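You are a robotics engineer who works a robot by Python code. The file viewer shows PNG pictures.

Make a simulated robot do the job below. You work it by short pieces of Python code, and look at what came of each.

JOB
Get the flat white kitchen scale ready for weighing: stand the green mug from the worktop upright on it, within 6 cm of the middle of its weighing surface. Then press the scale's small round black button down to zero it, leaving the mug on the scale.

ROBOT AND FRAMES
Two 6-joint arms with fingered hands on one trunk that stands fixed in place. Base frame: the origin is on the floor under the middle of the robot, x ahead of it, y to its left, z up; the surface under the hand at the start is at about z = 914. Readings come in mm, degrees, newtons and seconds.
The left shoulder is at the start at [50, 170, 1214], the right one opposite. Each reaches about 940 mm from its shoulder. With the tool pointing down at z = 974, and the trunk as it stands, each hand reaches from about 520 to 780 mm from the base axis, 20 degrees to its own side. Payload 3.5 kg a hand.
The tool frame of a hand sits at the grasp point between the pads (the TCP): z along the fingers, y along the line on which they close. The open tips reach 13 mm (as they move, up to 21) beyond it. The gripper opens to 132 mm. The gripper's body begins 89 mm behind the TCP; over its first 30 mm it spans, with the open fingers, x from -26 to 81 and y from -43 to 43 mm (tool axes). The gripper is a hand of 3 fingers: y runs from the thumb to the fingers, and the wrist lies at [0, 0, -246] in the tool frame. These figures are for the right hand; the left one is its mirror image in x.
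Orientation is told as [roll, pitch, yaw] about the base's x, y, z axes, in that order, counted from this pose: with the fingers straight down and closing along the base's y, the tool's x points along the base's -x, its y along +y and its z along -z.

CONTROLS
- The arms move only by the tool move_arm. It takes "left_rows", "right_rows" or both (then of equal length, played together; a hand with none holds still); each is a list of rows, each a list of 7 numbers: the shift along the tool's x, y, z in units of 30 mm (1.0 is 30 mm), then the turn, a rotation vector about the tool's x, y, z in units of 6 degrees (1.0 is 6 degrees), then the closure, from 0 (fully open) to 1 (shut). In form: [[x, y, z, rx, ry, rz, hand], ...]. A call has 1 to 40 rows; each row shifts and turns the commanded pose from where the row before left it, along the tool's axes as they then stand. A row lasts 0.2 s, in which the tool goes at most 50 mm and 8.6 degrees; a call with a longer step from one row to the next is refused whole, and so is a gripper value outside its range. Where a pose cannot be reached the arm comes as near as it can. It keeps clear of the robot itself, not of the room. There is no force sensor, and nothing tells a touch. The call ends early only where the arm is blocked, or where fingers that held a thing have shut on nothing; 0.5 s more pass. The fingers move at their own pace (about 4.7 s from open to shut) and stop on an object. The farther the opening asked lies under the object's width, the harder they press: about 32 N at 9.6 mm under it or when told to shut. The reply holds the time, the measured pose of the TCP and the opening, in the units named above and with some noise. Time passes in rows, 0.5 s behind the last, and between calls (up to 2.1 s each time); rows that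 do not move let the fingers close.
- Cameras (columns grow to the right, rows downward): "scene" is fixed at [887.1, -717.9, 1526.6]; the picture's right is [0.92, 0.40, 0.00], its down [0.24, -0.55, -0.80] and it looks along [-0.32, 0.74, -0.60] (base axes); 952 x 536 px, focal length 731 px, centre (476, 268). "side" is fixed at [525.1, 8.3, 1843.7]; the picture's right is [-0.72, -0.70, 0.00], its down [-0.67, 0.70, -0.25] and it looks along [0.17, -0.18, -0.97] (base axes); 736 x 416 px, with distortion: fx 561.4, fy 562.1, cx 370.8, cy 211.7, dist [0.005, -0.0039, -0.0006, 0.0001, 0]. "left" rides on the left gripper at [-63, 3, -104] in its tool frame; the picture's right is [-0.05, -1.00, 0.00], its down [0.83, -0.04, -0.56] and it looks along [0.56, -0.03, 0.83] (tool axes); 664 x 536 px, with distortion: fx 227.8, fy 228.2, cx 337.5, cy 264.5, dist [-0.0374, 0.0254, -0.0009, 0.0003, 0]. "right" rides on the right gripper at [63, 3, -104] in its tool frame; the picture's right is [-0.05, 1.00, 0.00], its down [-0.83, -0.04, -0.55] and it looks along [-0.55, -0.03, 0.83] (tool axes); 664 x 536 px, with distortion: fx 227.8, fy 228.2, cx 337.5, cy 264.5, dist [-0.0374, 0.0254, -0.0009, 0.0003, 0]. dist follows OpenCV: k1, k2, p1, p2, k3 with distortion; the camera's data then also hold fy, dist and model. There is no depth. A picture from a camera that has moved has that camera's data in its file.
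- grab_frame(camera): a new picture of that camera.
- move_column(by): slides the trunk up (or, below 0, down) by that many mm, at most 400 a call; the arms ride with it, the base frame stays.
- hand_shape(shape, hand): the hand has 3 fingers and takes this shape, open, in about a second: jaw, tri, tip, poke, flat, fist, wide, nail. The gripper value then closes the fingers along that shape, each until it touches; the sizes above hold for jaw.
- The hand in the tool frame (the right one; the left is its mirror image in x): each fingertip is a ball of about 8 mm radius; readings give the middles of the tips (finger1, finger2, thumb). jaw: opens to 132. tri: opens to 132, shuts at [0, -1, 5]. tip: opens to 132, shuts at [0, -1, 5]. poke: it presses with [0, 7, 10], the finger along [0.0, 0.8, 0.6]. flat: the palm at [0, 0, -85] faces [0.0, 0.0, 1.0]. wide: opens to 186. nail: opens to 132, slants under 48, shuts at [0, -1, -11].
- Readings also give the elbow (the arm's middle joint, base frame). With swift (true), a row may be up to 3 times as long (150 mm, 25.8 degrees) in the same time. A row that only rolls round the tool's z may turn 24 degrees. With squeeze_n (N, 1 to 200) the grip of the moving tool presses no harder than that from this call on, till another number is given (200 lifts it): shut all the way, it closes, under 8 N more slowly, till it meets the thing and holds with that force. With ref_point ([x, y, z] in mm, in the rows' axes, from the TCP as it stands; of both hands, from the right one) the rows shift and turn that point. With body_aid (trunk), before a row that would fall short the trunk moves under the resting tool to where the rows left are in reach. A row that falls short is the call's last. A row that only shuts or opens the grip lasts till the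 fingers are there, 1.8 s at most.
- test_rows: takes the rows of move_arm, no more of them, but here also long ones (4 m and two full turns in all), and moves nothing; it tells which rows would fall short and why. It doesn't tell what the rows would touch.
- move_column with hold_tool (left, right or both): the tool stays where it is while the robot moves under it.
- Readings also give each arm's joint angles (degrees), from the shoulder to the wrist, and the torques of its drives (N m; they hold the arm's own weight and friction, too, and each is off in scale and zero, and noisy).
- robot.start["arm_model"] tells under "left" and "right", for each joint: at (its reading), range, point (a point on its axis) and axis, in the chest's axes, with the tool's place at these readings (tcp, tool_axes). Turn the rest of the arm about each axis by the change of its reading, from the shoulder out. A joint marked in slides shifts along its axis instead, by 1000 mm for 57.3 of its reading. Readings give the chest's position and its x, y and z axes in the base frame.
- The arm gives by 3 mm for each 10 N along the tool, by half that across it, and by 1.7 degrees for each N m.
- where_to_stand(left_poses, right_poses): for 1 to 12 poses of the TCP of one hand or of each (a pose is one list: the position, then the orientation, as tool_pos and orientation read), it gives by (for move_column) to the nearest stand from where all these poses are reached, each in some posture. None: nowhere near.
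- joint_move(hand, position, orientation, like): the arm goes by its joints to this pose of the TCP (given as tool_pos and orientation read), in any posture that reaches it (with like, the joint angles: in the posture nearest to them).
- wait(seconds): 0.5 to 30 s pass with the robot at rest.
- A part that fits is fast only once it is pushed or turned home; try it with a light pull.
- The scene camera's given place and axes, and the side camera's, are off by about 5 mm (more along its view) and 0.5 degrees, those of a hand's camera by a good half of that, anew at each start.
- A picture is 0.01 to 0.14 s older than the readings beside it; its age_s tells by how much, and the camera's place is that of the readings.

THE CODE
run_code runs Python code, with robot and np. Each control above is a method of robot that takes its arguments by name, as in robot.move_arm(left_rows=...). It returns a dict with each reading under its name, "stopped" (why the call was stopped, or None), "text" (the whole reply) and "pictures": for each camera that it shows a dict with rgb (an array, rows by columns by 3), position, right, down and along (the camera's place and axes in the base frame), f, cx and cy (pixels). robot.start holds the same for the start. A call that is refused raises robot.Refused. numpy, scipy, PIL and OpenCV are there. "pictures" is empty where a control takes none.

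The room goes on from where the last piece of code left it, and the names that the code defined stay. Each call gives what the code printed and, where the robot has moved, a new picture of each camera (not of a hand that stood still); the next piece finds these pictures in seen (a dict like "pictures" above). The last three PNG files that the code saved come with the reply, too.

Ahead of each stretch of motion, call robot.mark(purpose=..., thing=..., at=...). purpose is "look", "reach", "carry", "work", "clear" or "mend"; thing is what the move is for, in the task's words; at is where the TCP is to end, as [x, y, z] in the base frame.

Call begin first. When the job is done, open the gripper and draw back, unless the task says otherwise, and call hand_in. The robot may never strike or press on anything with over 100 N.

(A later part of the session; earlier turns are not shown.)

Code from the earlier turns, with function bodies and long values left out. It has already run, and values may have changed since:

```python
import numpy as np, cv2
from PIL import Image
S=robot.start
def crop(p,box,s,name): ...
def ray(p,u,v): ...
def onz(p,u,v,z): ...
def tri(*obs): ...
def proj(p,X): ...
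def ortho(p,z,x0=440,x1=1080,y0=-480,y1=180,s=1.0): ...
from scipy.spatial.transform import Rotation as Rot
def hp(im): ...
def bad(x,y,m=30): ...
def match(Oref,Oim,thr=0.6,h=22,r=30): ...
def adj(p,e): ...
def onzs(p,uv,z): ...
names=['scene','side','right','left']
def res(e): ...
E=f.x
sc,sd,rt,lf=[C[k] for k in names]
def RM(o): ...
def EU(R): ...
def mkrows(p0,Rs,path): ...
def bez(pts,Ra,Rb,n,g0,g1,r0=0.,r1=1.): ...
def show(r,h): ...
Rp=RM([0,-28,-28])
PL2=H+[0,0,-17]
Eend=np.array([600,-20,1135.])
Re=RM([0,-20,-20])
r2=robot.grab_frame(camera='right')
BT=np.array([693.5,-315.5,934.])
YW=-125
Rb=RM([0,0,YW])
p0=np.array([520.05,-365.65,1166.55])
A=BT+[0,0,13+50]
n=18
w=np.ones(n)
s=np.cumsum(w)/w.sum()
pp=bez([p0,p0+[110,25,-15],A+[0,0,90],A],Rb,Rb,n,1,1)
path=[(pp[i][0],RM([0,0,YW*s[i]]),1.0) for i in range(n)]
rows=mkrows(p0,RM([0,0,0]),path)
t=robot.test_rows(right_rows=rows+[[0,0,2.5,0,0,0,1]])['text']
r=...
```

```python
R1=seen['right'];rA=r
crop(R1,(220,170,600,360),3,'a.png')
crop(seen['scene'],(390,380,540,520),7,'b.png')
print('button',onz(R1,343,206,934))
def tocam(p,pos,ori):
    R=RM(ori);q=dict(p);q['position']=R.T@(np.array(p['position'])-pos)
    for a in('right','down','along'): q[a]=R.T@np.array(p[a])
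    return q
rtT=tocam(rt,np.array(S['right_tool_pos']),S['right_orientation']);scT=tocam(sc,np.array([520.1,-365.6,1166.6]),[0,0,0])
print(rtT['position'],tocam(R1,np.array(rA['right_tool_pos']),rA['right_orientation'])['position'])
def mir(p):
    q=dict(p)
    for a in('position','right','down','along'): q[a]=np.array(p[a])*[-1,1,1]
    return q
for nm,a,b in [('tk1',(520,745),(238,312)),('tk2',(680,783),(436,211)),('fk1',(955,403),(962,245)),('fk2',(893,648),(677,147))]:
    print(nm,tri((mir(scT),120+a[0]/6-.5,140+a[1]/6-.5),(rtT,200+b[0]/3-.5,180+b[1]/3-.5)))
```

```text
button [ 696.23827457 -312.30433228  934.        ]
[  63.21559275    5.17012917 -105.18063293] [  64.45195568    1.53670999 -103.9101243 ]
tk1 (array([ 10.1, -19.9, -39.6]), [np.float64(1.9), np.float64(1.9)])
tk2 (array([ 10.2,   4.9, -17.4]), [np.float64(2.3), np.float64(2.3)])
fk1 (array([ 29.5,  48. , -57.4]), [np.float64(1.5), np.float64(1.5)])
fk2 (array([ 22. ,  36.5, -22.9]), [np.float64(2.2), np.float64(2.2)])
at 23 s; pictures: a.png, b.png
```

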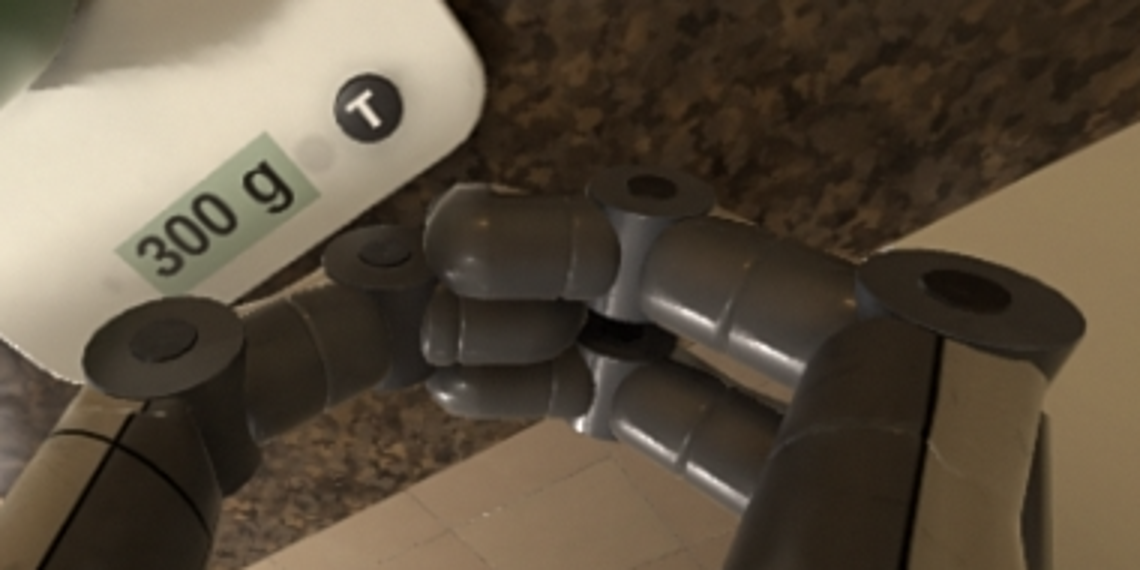

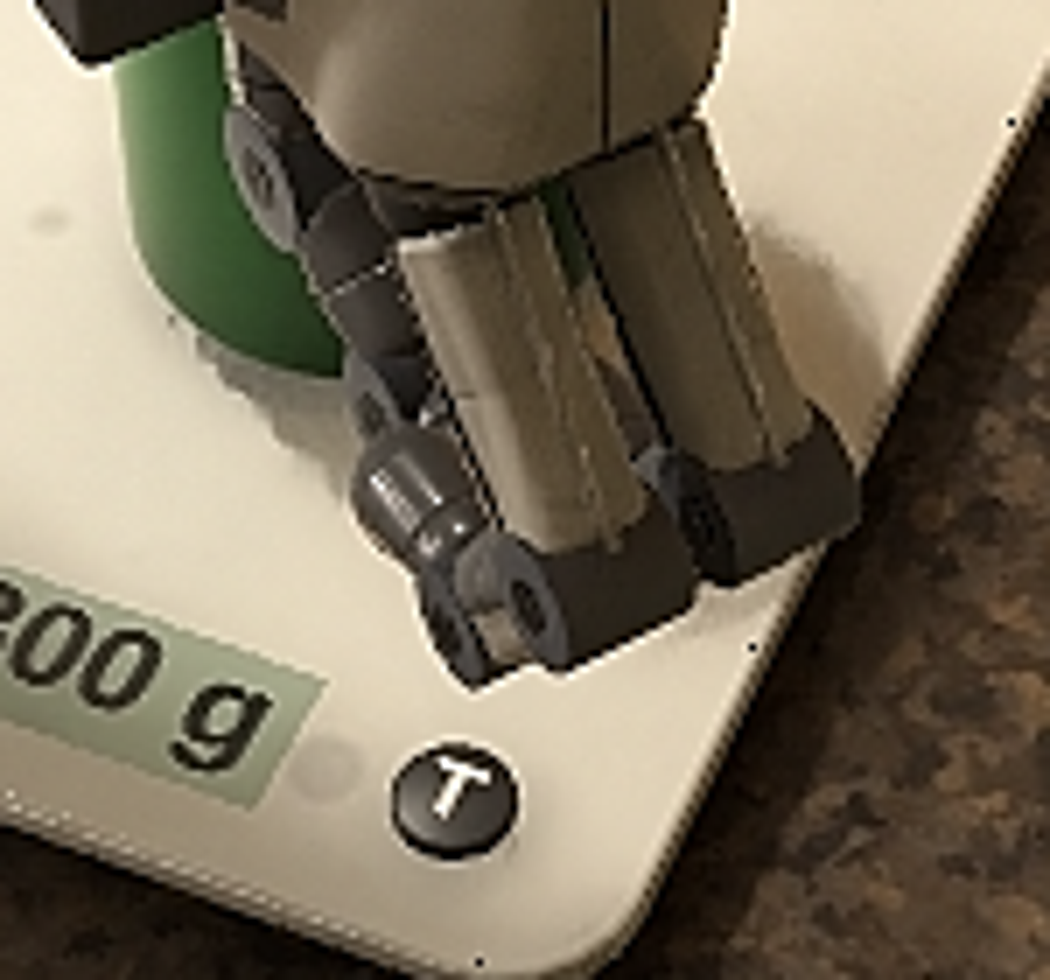

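```python
robot.mark(purpose='reach',thing="scale's small round black button",at=[722,-336,956])
r=robot.hand_shape(shape='flat',hand='right');show(r,'right')
```

```text
stopped None
time 24.0
right_tool_pos [691.1, -314.8, 999.2]
right_orientation [0.1, -0.2, -124.8]
right_finger_gap 125.9
right_shape flat
right_fingertips [[11.6, 9.9, 10.3], [-11.1, 9.3, 10.4], [-1.2, 17.4, 0.8]]
right_joint angles [12.6, 92.8, 0.0, 13.5, -0.2, -92.7, 22.3]
right_joint torques [0.42, 14.39, -1.43, 1.94, 0.09, 0.12, 0.0]
right_elbow [593.1, -290.8, 1241.9]
chest position [1.3, -0.2, 1213.7]
at 24 s; pictures: scene, right, side
```

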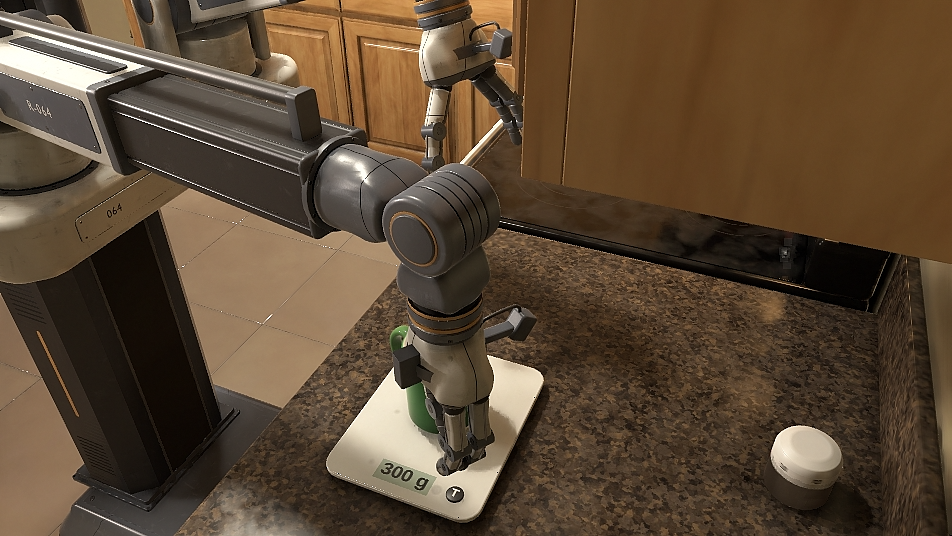

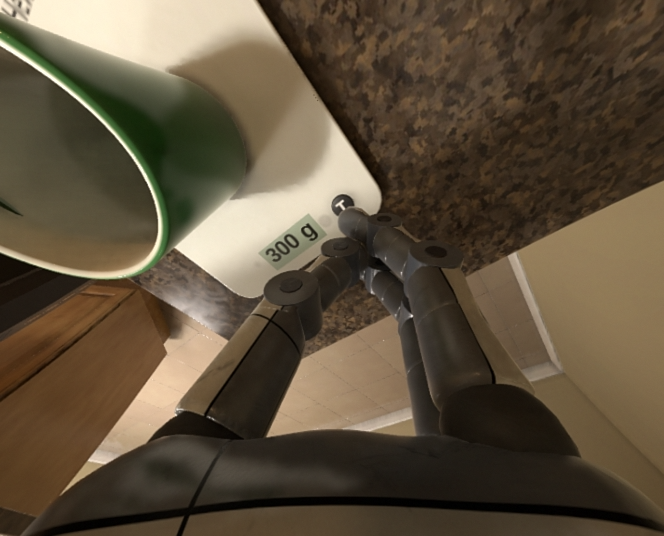

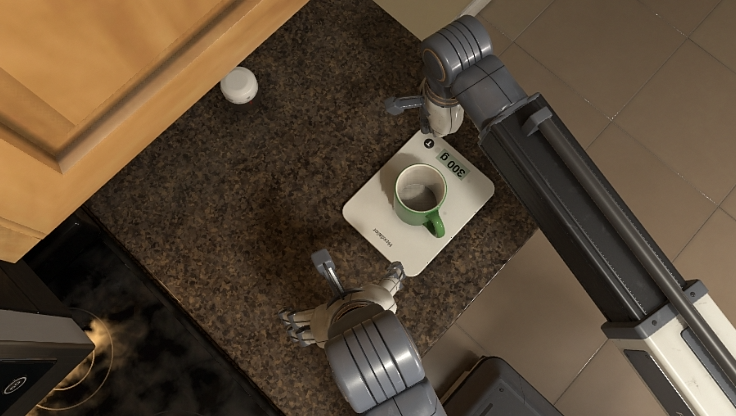

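```python
R2=seen['right']
fr=[robot.grab_frame(camera='right') for i in range(2)]
print([list(f.keys()) for f in fr][0])
ims=[R2['rgb']]+[f['pictures']['right']['rgb'] for f in fr]
a=np.vstack([i[170:340,230:500] for i in (ims[0],ims[-1])]);Image.fromarray(a).resize((1080,1360),Image.BICUBIC).save('a.png')
print(robot.test_rows(right_rows=[[0,0,0,0,0,0,0]])['text'])
Rn=RM(r['right_orientation'])
for t in r['right_fingertips']: print((np.array(r['right_tool_pos'])+Rn@t).round(1))
print(r['text'])
```

```text
['stopped', 'text', 'taken', 'pictures']
every row is in reach
right fingertips at the last pose, as now bent (base frame): [[706.0, -310.0, 989.0], [692.0, -330.0, 989.0], [706.0, -325.0, 998.0]]
[ 705.8 -311.   988.9]
[ 692.4 -329.3  988.9]
[ 704.7 -325.7  998.4]
time: 24.0
left_tool_pos: [598.2, -18.2, 1135.6]
left_orientation: [0.0, -20.3, -20.1]
left_finger_gap: 129.9
left_shape: jaw
left_fingertips: [[-12.3, 74.3, 5.4], [12.2, 74.3, 4.5], [0.2, -76.0, 4.3]]
left_joint angles: [-18.8, 107.3, 0.0, 5.5, 0.5, -87.0, 88.7]
left_joint torques: [-1.48, 16.94, 1.46, 3.51, 0.02, 0.22, 0.07]
left_elbow: [427.0, 40.1, 1337.1]
right_tool_pos: [691.1, -314.8, 999.2]
right_orientation: [0.1, -0.2, -124.8]
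right_finger_gap: 125.9
right_shape: flat
right_fingertips: [[11.6, 9.9, 10.3], [-11.1, 9.3, 10.4], [-1.2, 17.4, 0.8]]
right_joint angles: [12.6, 92.8, 0.0, 13.5, -0.2, -92.7, 22.3]
right_joint torques: [0.42, 14.39, -1.43, 1.94, 0.09, 0.12, 0.0]
right_elbow: [593.1, -290.8, 1241.9]
trunk travel left (down, up): [-699.0, 11.0]
chest position: [1.3, -0.2, 1213.7]
chest axes: [[1.0, 0.0, -0.0011], [0.0, 1.0, 0.0004], [0.0011, -0.0004, 1.0]]
at 24 s; pictures: scene, side, a.png
```

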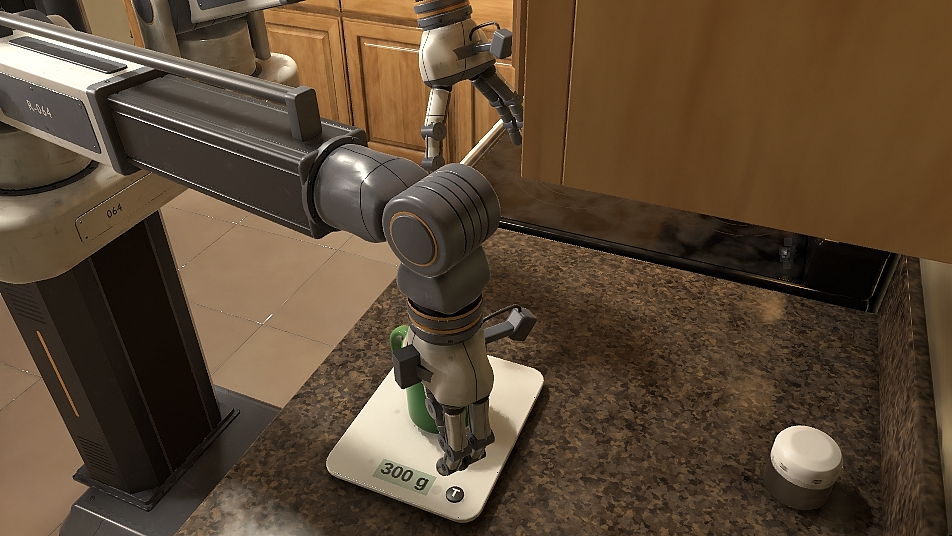

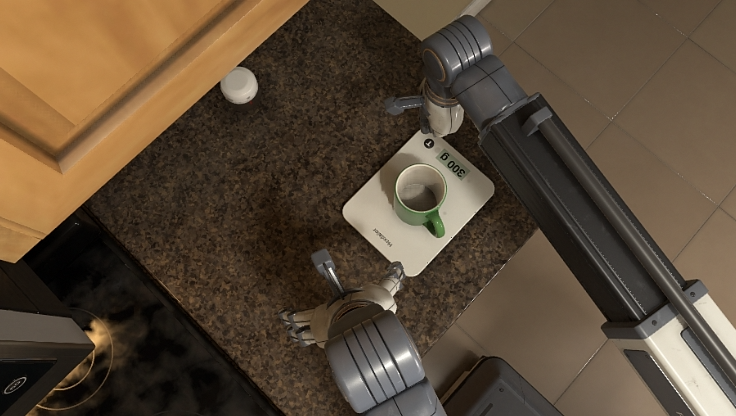

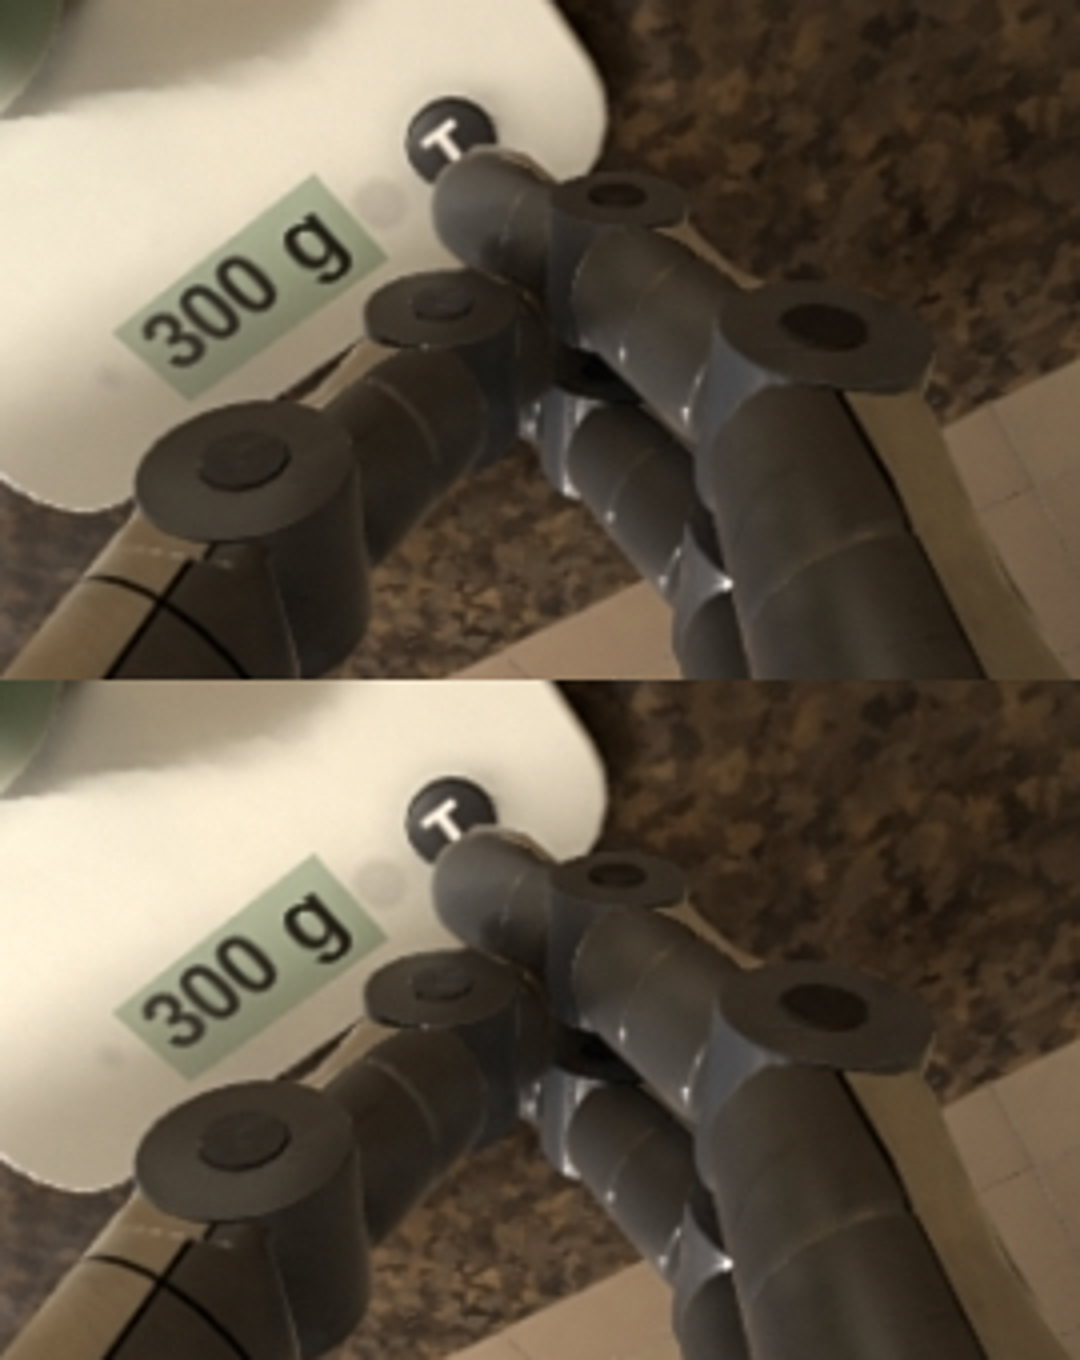

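```python
BT=np.array([694.3,-315.0,934.5])
Rk=Rb@Rot.from_euler('y',15,degrees=True).as_matrix()
tips=np.array(r['right_fingertips'])
print(Rk[:,2],(Rk@tips.T).T)
K=BT+[0,0,8]-Rk@tips[1]
K1=K+[0,0,9]
p0=np.array(r['right_tool_pos'])
rows=mkrows(p0,Rb,bez([p0,K1+[0,0,15],K1],Rb,Rk,5,0,0))
t=robot.test_rows(right_rows=rows)['text'];print(t,K)
if t.startswith('every') and (Rk@tips.T)[2].argmin()==1:
    robot.mark(purpose='reach',thing="scale's small round black button",at=K.round(1).tolist())
    r=robot.move_arm(right_rows=rows);show(r,'right')
    Rn=RM(r['right_orientation'])
    for t in r['right_fingertips']: print((np.array(r['right_tool_pos'])+Rn@t).round(1))
```

```text
[ 0.14845251  0.21201215 -0.96592583] [[ 16.06544065   5.68370376  -6.94673509]
 [  3.01226161 -11.91209978 -12.91851999]
 [ 13.70716882 -10.76010841  -1.08332352]]
every row is in reach
right fingertips at the last pose, as now bent (base frame): [[708.0, -297.0, 958.0], [694.0, -316.0, 951.0], [706.0, -313.0, 963.0]] [ 691.28773839 -303.08790022  955.41851999]
stopped None
time 25.5
right_tool_pos [691.0, -302.9, 964.6]
right_orientation [0.1, 15.1, -124.8]
right_finger_gap 0.0
right_shape flat
right_fingertips [[12.0, 13.5, 14.9], [-11.8, 12.6, 14.8], [0.3, 17.5, 0.9]]
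right_joint angles [17.1, 89.0, 0.0, 12.0, 14.4, -84.3, 16.9]
right_joint torques [0.62, 13.92, -1.47, 0.54, 0.42, 0.22, -0.03]
right_elbow [555.6, -324.7, 1204.8]
right joints allow a turn about the tool's z of [150.0, -190.0]
chest position [1.2, -0.2, 1213.7]
[ 710.9 -297.9  953.4]
[ 697.1 -316.3  947.3]
[ 705.7 -312.5  963.8]
at 25 s; pictures: scene, right, side
```

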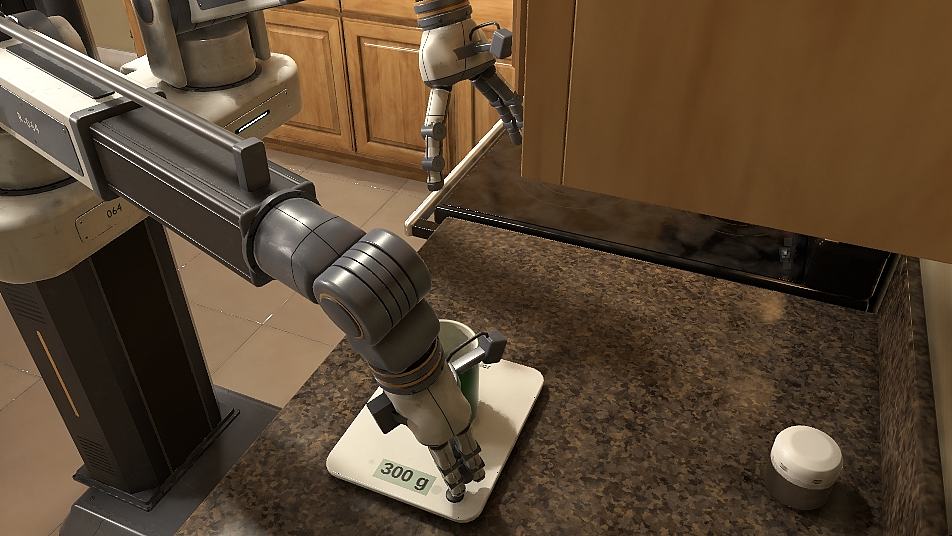

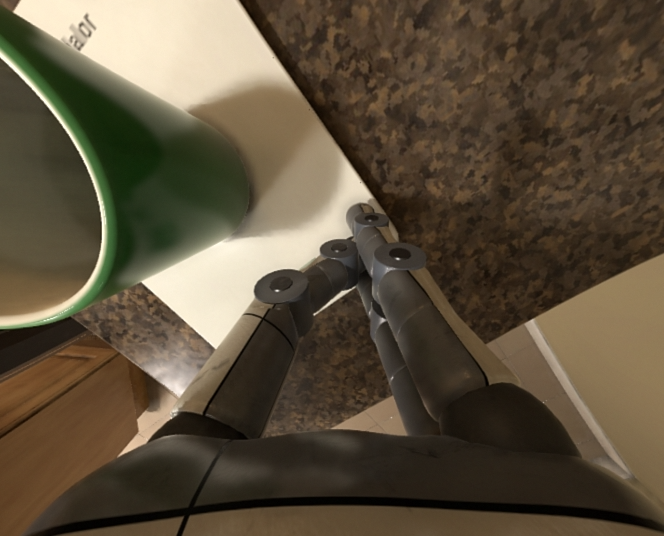

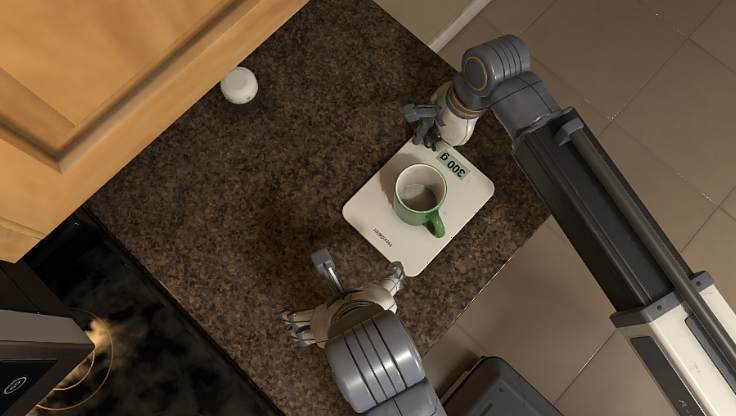

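```python
def zoomover(k,box,s,pts,name):
    p=adj(seen[k],E[6*names.index(k):6*names.index(k)+6]) if k in('scene','side') else seen[k]
    im=np.array(Image.fromarray(p['rgb']).crop(box).resize(((box[2]-box[0])*s,(box[3]-box[1])*s),Image.BICUBIC))
    for X,c in pts:
        u_,v_=proj(p,X)[0];cv2.circle(im,(int((u_+.5-box[0])*s),int((v_+.5-box[1])*s)),3,c,-1)
    Image.fromarray(im).save(name)
T=[np.array(r['right_tool_pos'])+Rn@t for t in r['right_fingertips']]
pts=[(T[0],(0,255,0)),(T[1],(255,0,0)),(BT,(0,120,255))]
zoomover('scene',(410,440,510,530),10,pts,'a.png');zoomover('side',(390,100,470,175),12,pts,'b.png')
```

```text
at 25 s; pictures: a.png, b.png
```

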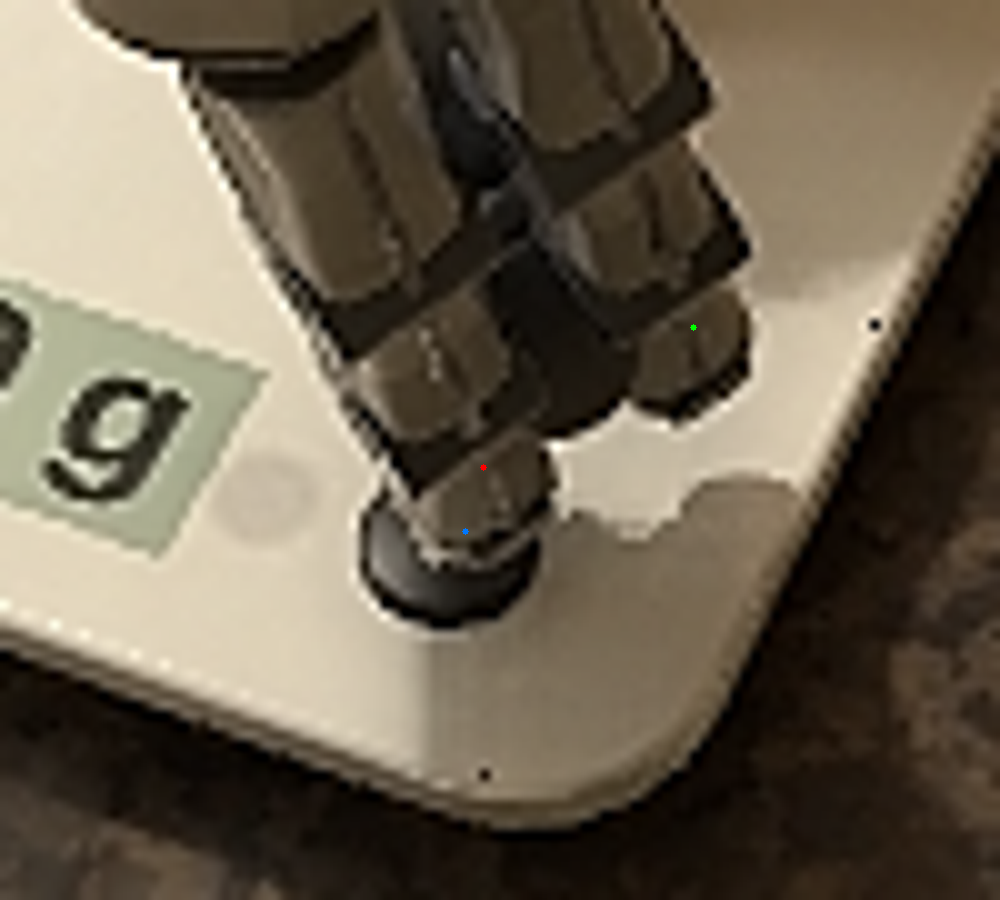

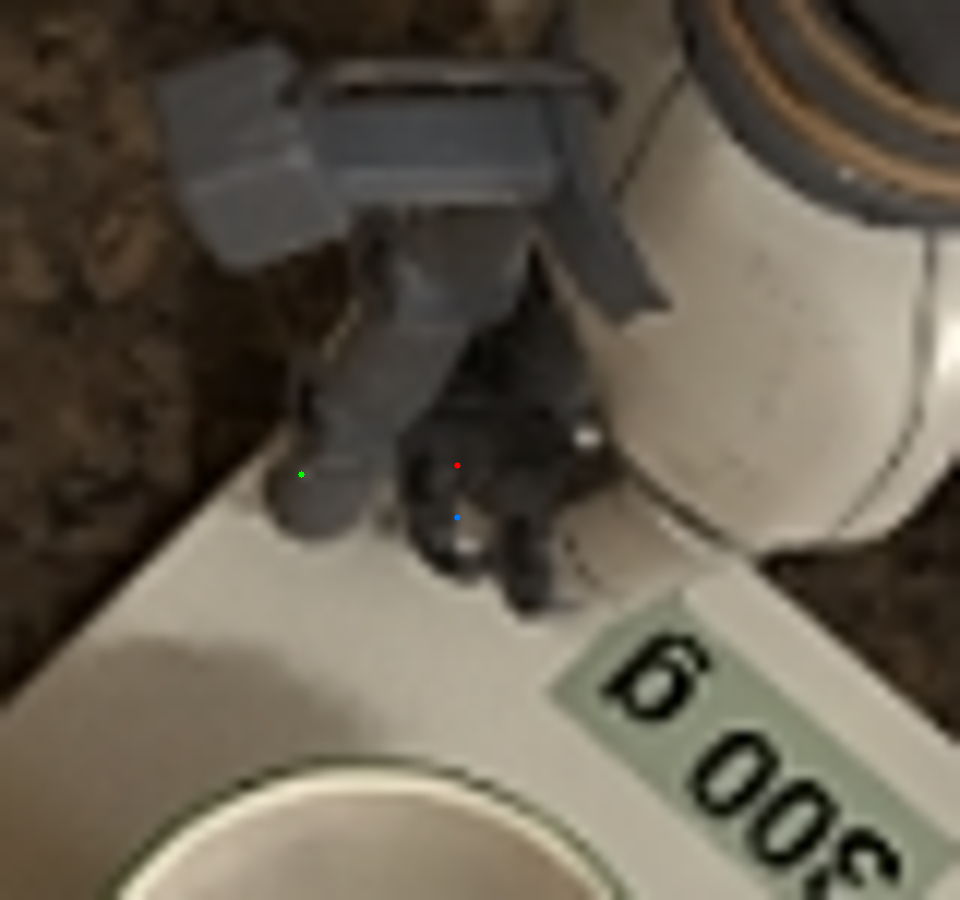

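```python
K2=K1+[-2.5,0.8,-8]
rows=mkrows(K1,Rk,[(K1+[-2.3,0.7,-2.5],Rk,0),(K1+[-2.5,0.8,-5.5],Rk,0),(K2,Rk,0)])
robot.mark(purpose='work',thing="scale's small round black button",at=K2.round(1).tolist())
r=robot.move_arm(right_rows=rows);show(r,'right');print(K2)
Rn=RM(r['right_orientation'])
for t in r['right_fingertips']: print((np.array(r['right_tool_pos'])+Rn@t).round(1))
f=r['pictures'].get('scene') or robot.grab_frame(camera='scene')['pictures']['scene']
crop(f,(360,430,510,530),8,'a.png')
```

```text
stopped None
time 26.6
right_tool_pos [688.3, -302.3, 959.2]
right_orientation [0.2, 15.0, -124.7]
right_finger_gap 0.0
right_shape flat
right_fingertips [[12.0, 13.5, 14.9], [-11.8, 12.6, 14.8], [0.3, 17.5, 0.9]]
right_joint angles [17.0, 88.5, 0.0, 11.9, 14.3, -83.7, 16.8]
right_joint torques [-0.49, 12.09, -1.45, 0.71, 0.37, 0.2, 0.03]
right_elbow [553.7, -321.4, 1200.5]
right joints allow a turn about the tool's z of [150.0, -190.0]
chest position [0.9, -0.2, 1213.8]
[ 688.78773839 -302.28790022  956.41851999]
[ 708.2 -297.3  948. ]
[ 694.4 -315.7  941.9]
[ 703.  -311.8  958.5]
at 27 s; pictures: scene, right, side, a.png
```

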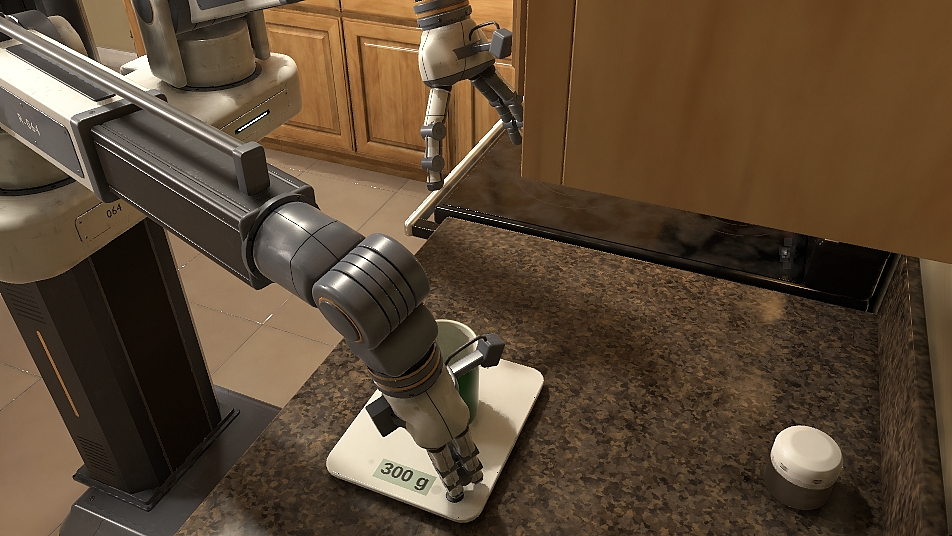

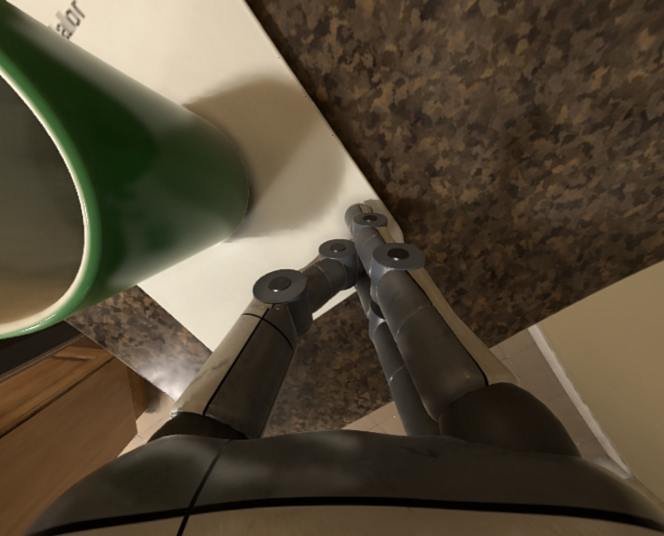

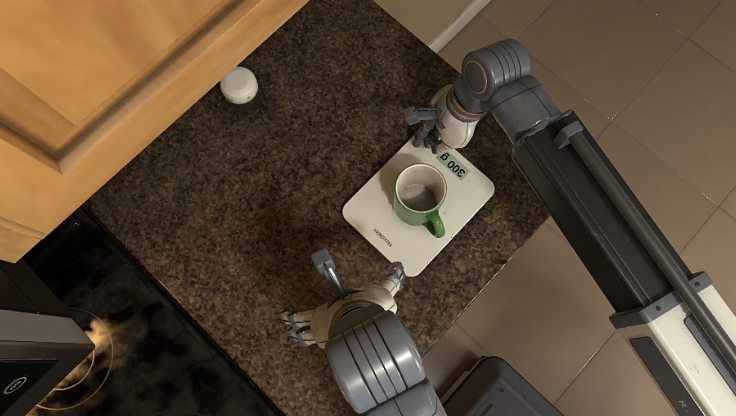

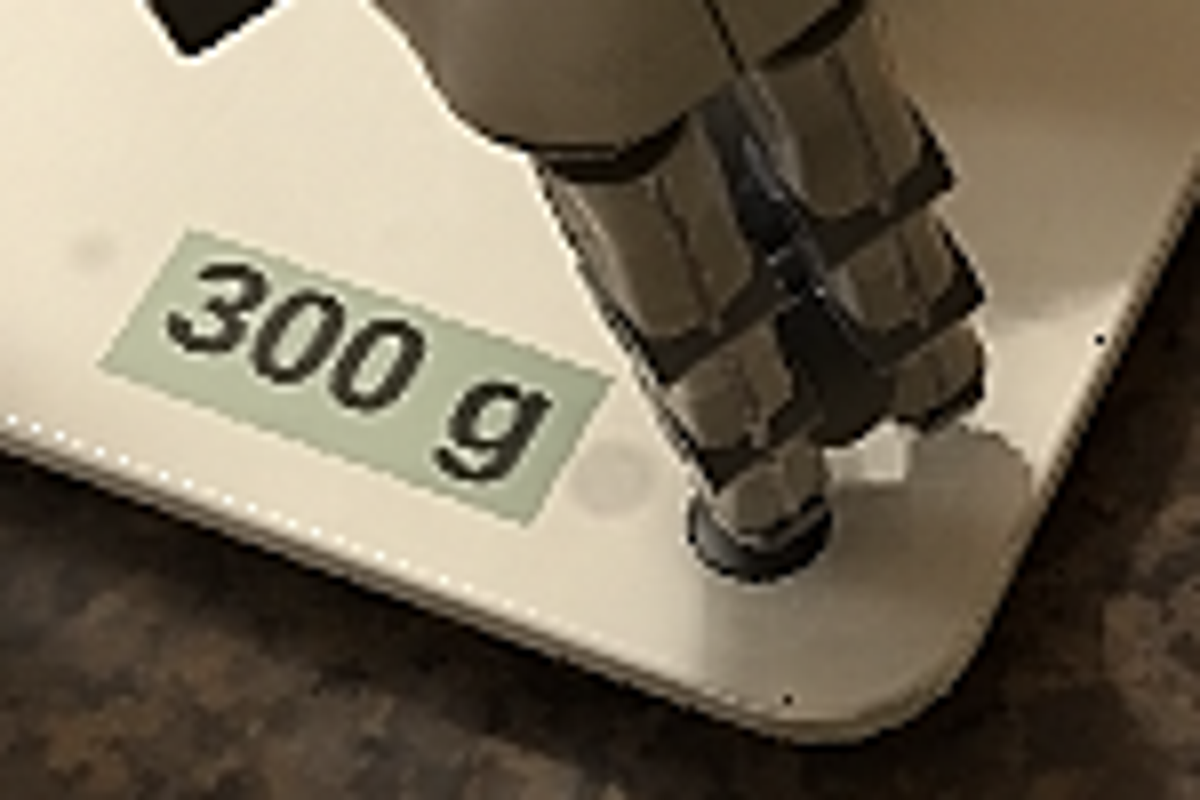

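```python
K3=K2+[0,0,-3]
rows=mkrows(K2,Rk,[(K2+[0,0,-1.7],Rk,0),(K3,Rk,0)])
robot.mark(purpose='work',thing="scale's small round black button",at=K3.round(1).tolist())
r=robot.move_arm(right_rows=rows);show(r,'right');print(K3)
Rn=RM(r['right_orientation'])
for t in r['right_fingertips']: print((np.array(r['right_tool_pos'])+Rn@t).round(1))
f=r['pictures'].get('scene') or robot.grab_frame(camera='scene')['pictures']['scene']
crop(f,(360,430,510,530),8,'a.png')
```

```text
stopped None
time 27.5
right_tool_pos [688.8, -302.7, 959.1]
right_orientation [0.5, 15.0, -124.6]
right_finger_gap 0.0
right_shape flat
right_fingertips [[12.0, 13.5, 14.9], [-12.2, 11.9, 14.7], [0.3, 17.5, 0.9]]
right_joint angles [17.0, 88.5, 0.0, 11.9, 14.2, -83.4, 16.8]
right_joint torques [-1.05, 8.0, -1.52, 0.52, 0.22, -0.26, 0.08]
right_elbow [554.3, -324.1, 1200.7]
right joints allow a turn about the tool's z of [150.0, -190.0]
chest position [0.5, 0.0, 1213.8]
[ 688.78773839 -302.28790022  953.41851999]
[ 708.8 -297.7  947.9]
[ 694.2 -316.1  941.8]
[ 703.5 -312.2  958.5]
at 27 s; pictures: scene, side, a.png
```

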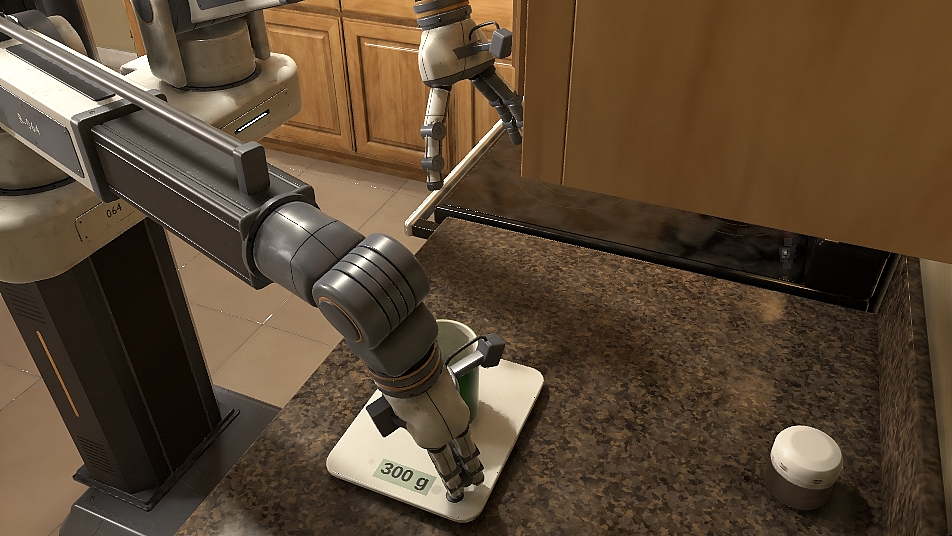

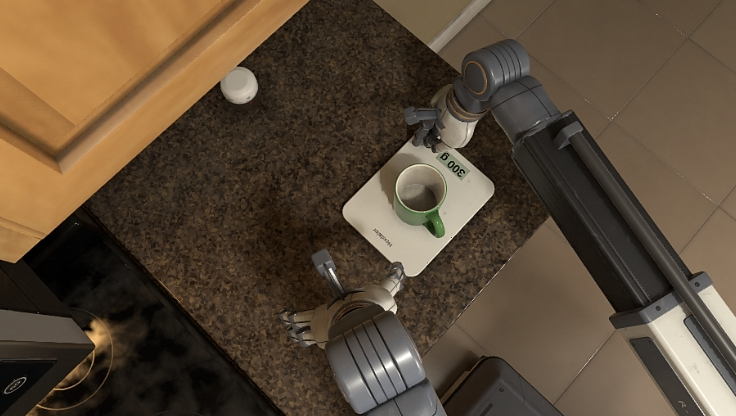

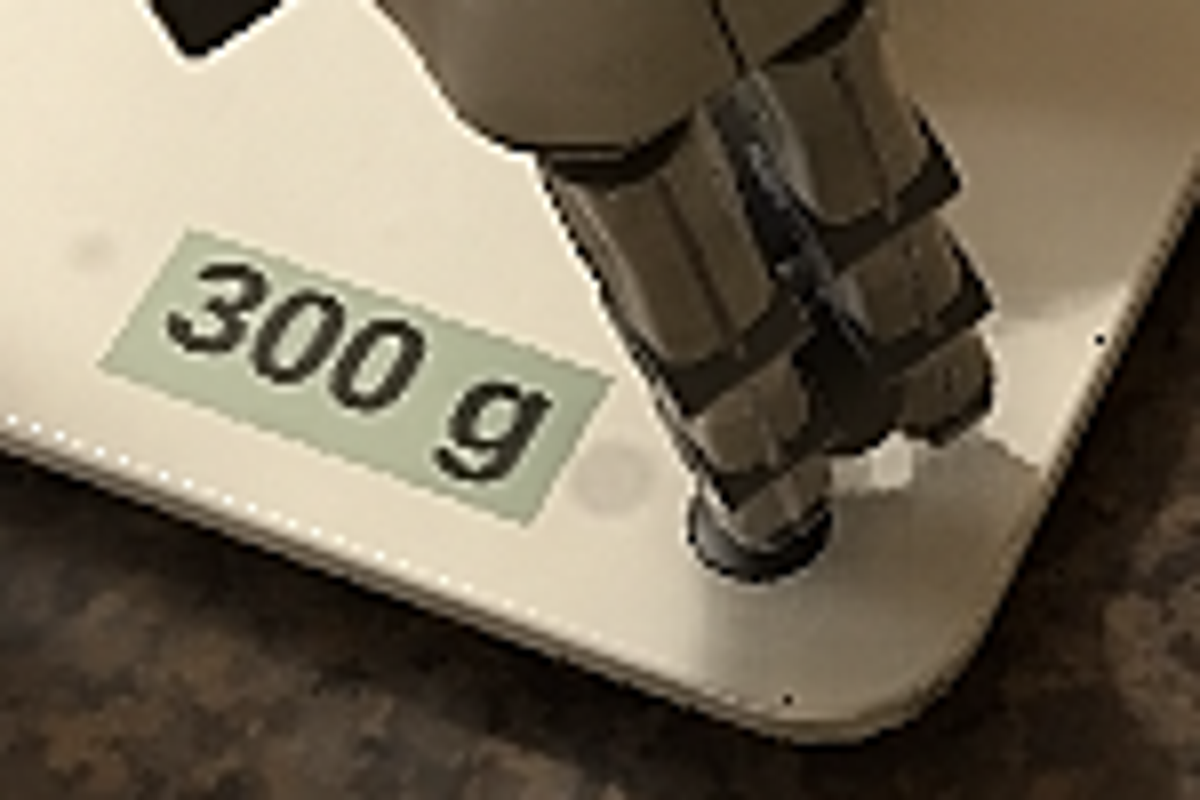

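```python
SCp=seen['scene']
U=K3+[-2,-4,42]
rows=mkrows(K3,Rk,[(K3+[0,0,8],Rk,0),(K3+[0,0,25],Rk,0),(U,Rk,0)])
robot.mark(purpose='clear',thing="scale's small round black button",at=U.round(1).tolist())
r=robot.move_arm(right_rows=rows);show(r,'right')
f=r['pictures'].get('scene') or robot.grab_frame(camera='scene')['pictures']['scene']
crop(f,(360,430,510,530),8,'a.png')
```

```text
stopped None
time 28.6
right_tool_pos [685.4, -305.2, 996.8]
right_orientation [0.2, 15.1, -124.7]
right_finger_gap 0.0
right_shape flat
right_fingertips [[11.6, 16.2, 15.7], [-11.6, 14.0, 13.2], [0.0, 19.9, 1.6]]
right_joint angles [17.4, 92.0, 0.0, 11.8, 14.4, -87.2, 17.3]
right_joint torques [0.7, 13.32, -1.44, 1.69, 0.4, 0.16, -0.02]
right_elbow [553.2, -326.6, 1232.0]
right joints allow a turn about the tool's z of [150.0, -190.0]
chest position [1.2, -0.2, 1213.7]
at 29 s; pictures: scene, right, side, a.png
```

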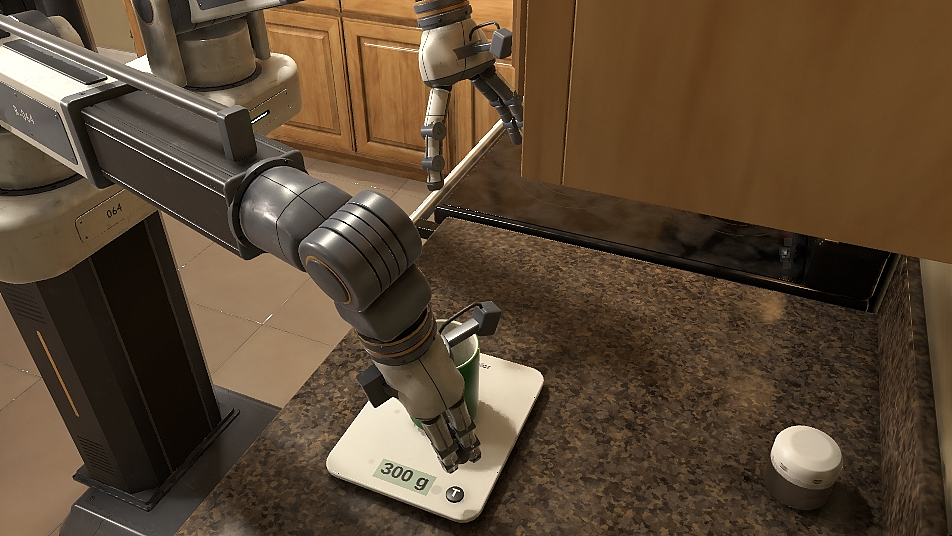

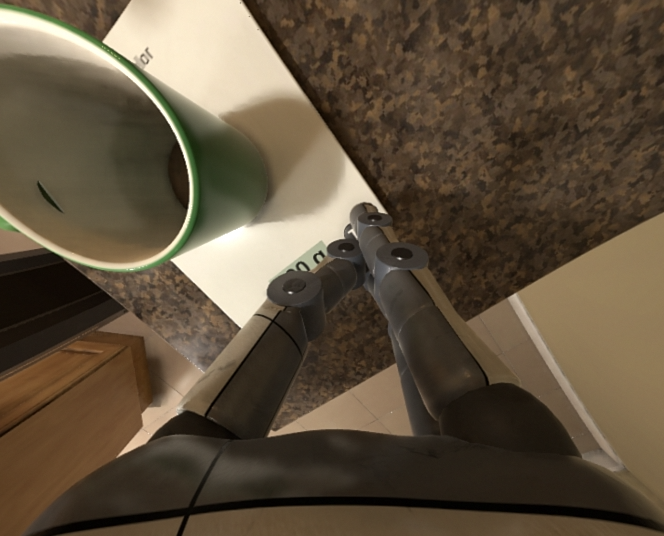

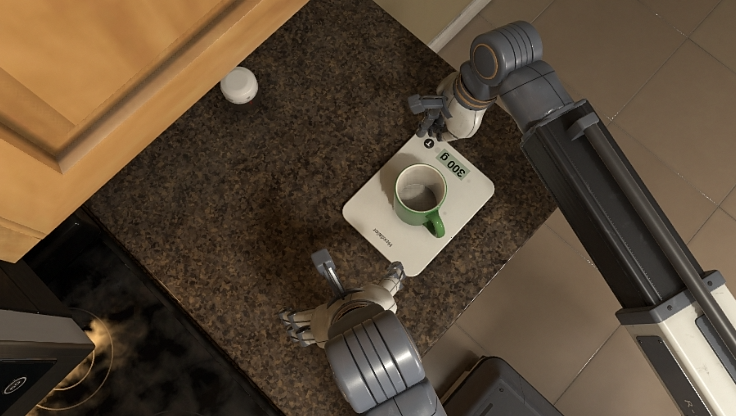

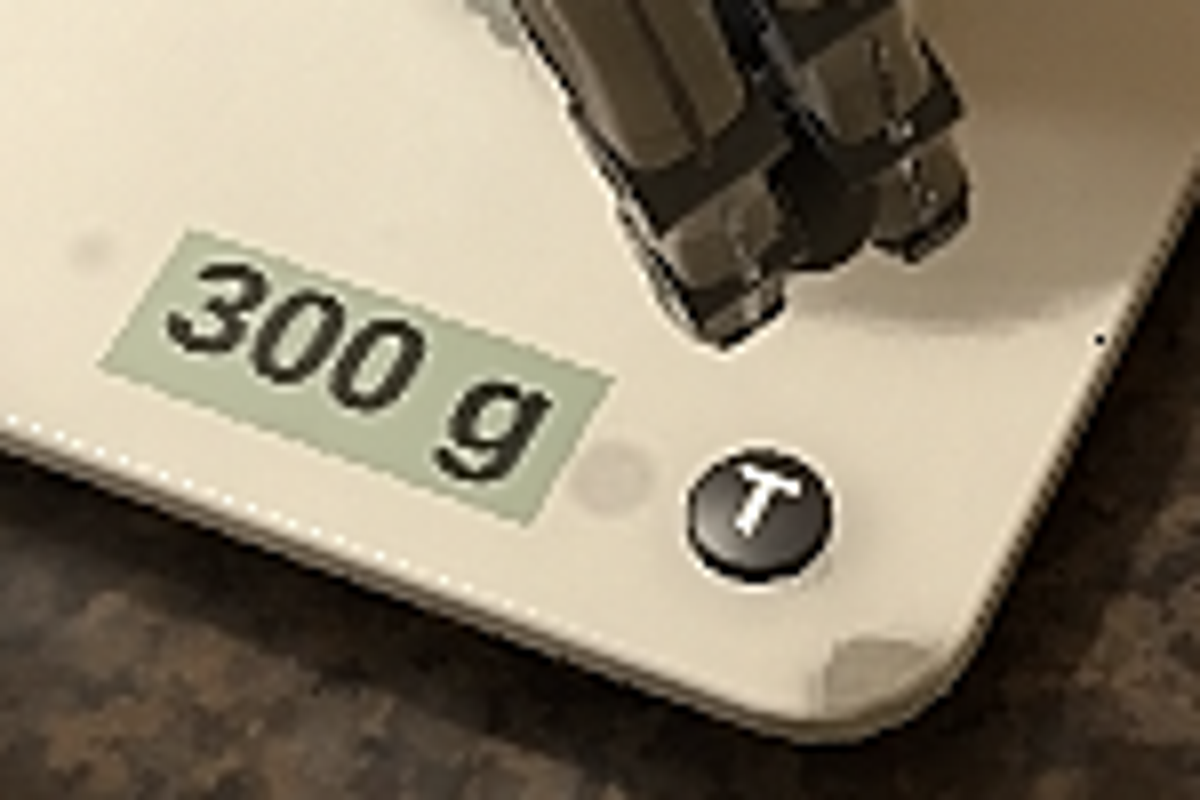

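```python
SCf=seen['scene']
r=robot.wait(seconds=1.5);show(r,'right')
f=robot.grab_frame(camera='scene')['pictures']['scene']
crop(f,(360,430,510,530),6,'a.png')
a=np.hstack([i['rgb'][475:510,438:473] for i in (SCp,SCf)]);Image.fromarray(a).resize((1400,700),Image.NEAREST).save('b.png')
```

```text
stopped None
time 30.1
right_tool_pos [685.4, -305.1, 996.4]
right_orientation [0.1, 15.1, -124.8]
right_finger_gap 0.0
right_shape flat
right_fingertips [[11.7, 14.1, 15.0], [-12.4, 15.6, 15.3], [0.3, 18.9, 0.6]]
right_joint angles [17.4, 91.9, 0.0, 11.8, 14.4, -87.2, 17.3]
right_joint torques [0.54, 13.71, -1.53, 1.83, 0.36, 0.19, 0.01]
right_elbow [550.0, -327.3, 1235.4]
chest position [1.2, -0.2, 1213.7]
at 30 s; pictures: scene, side, a.png, b.png
```

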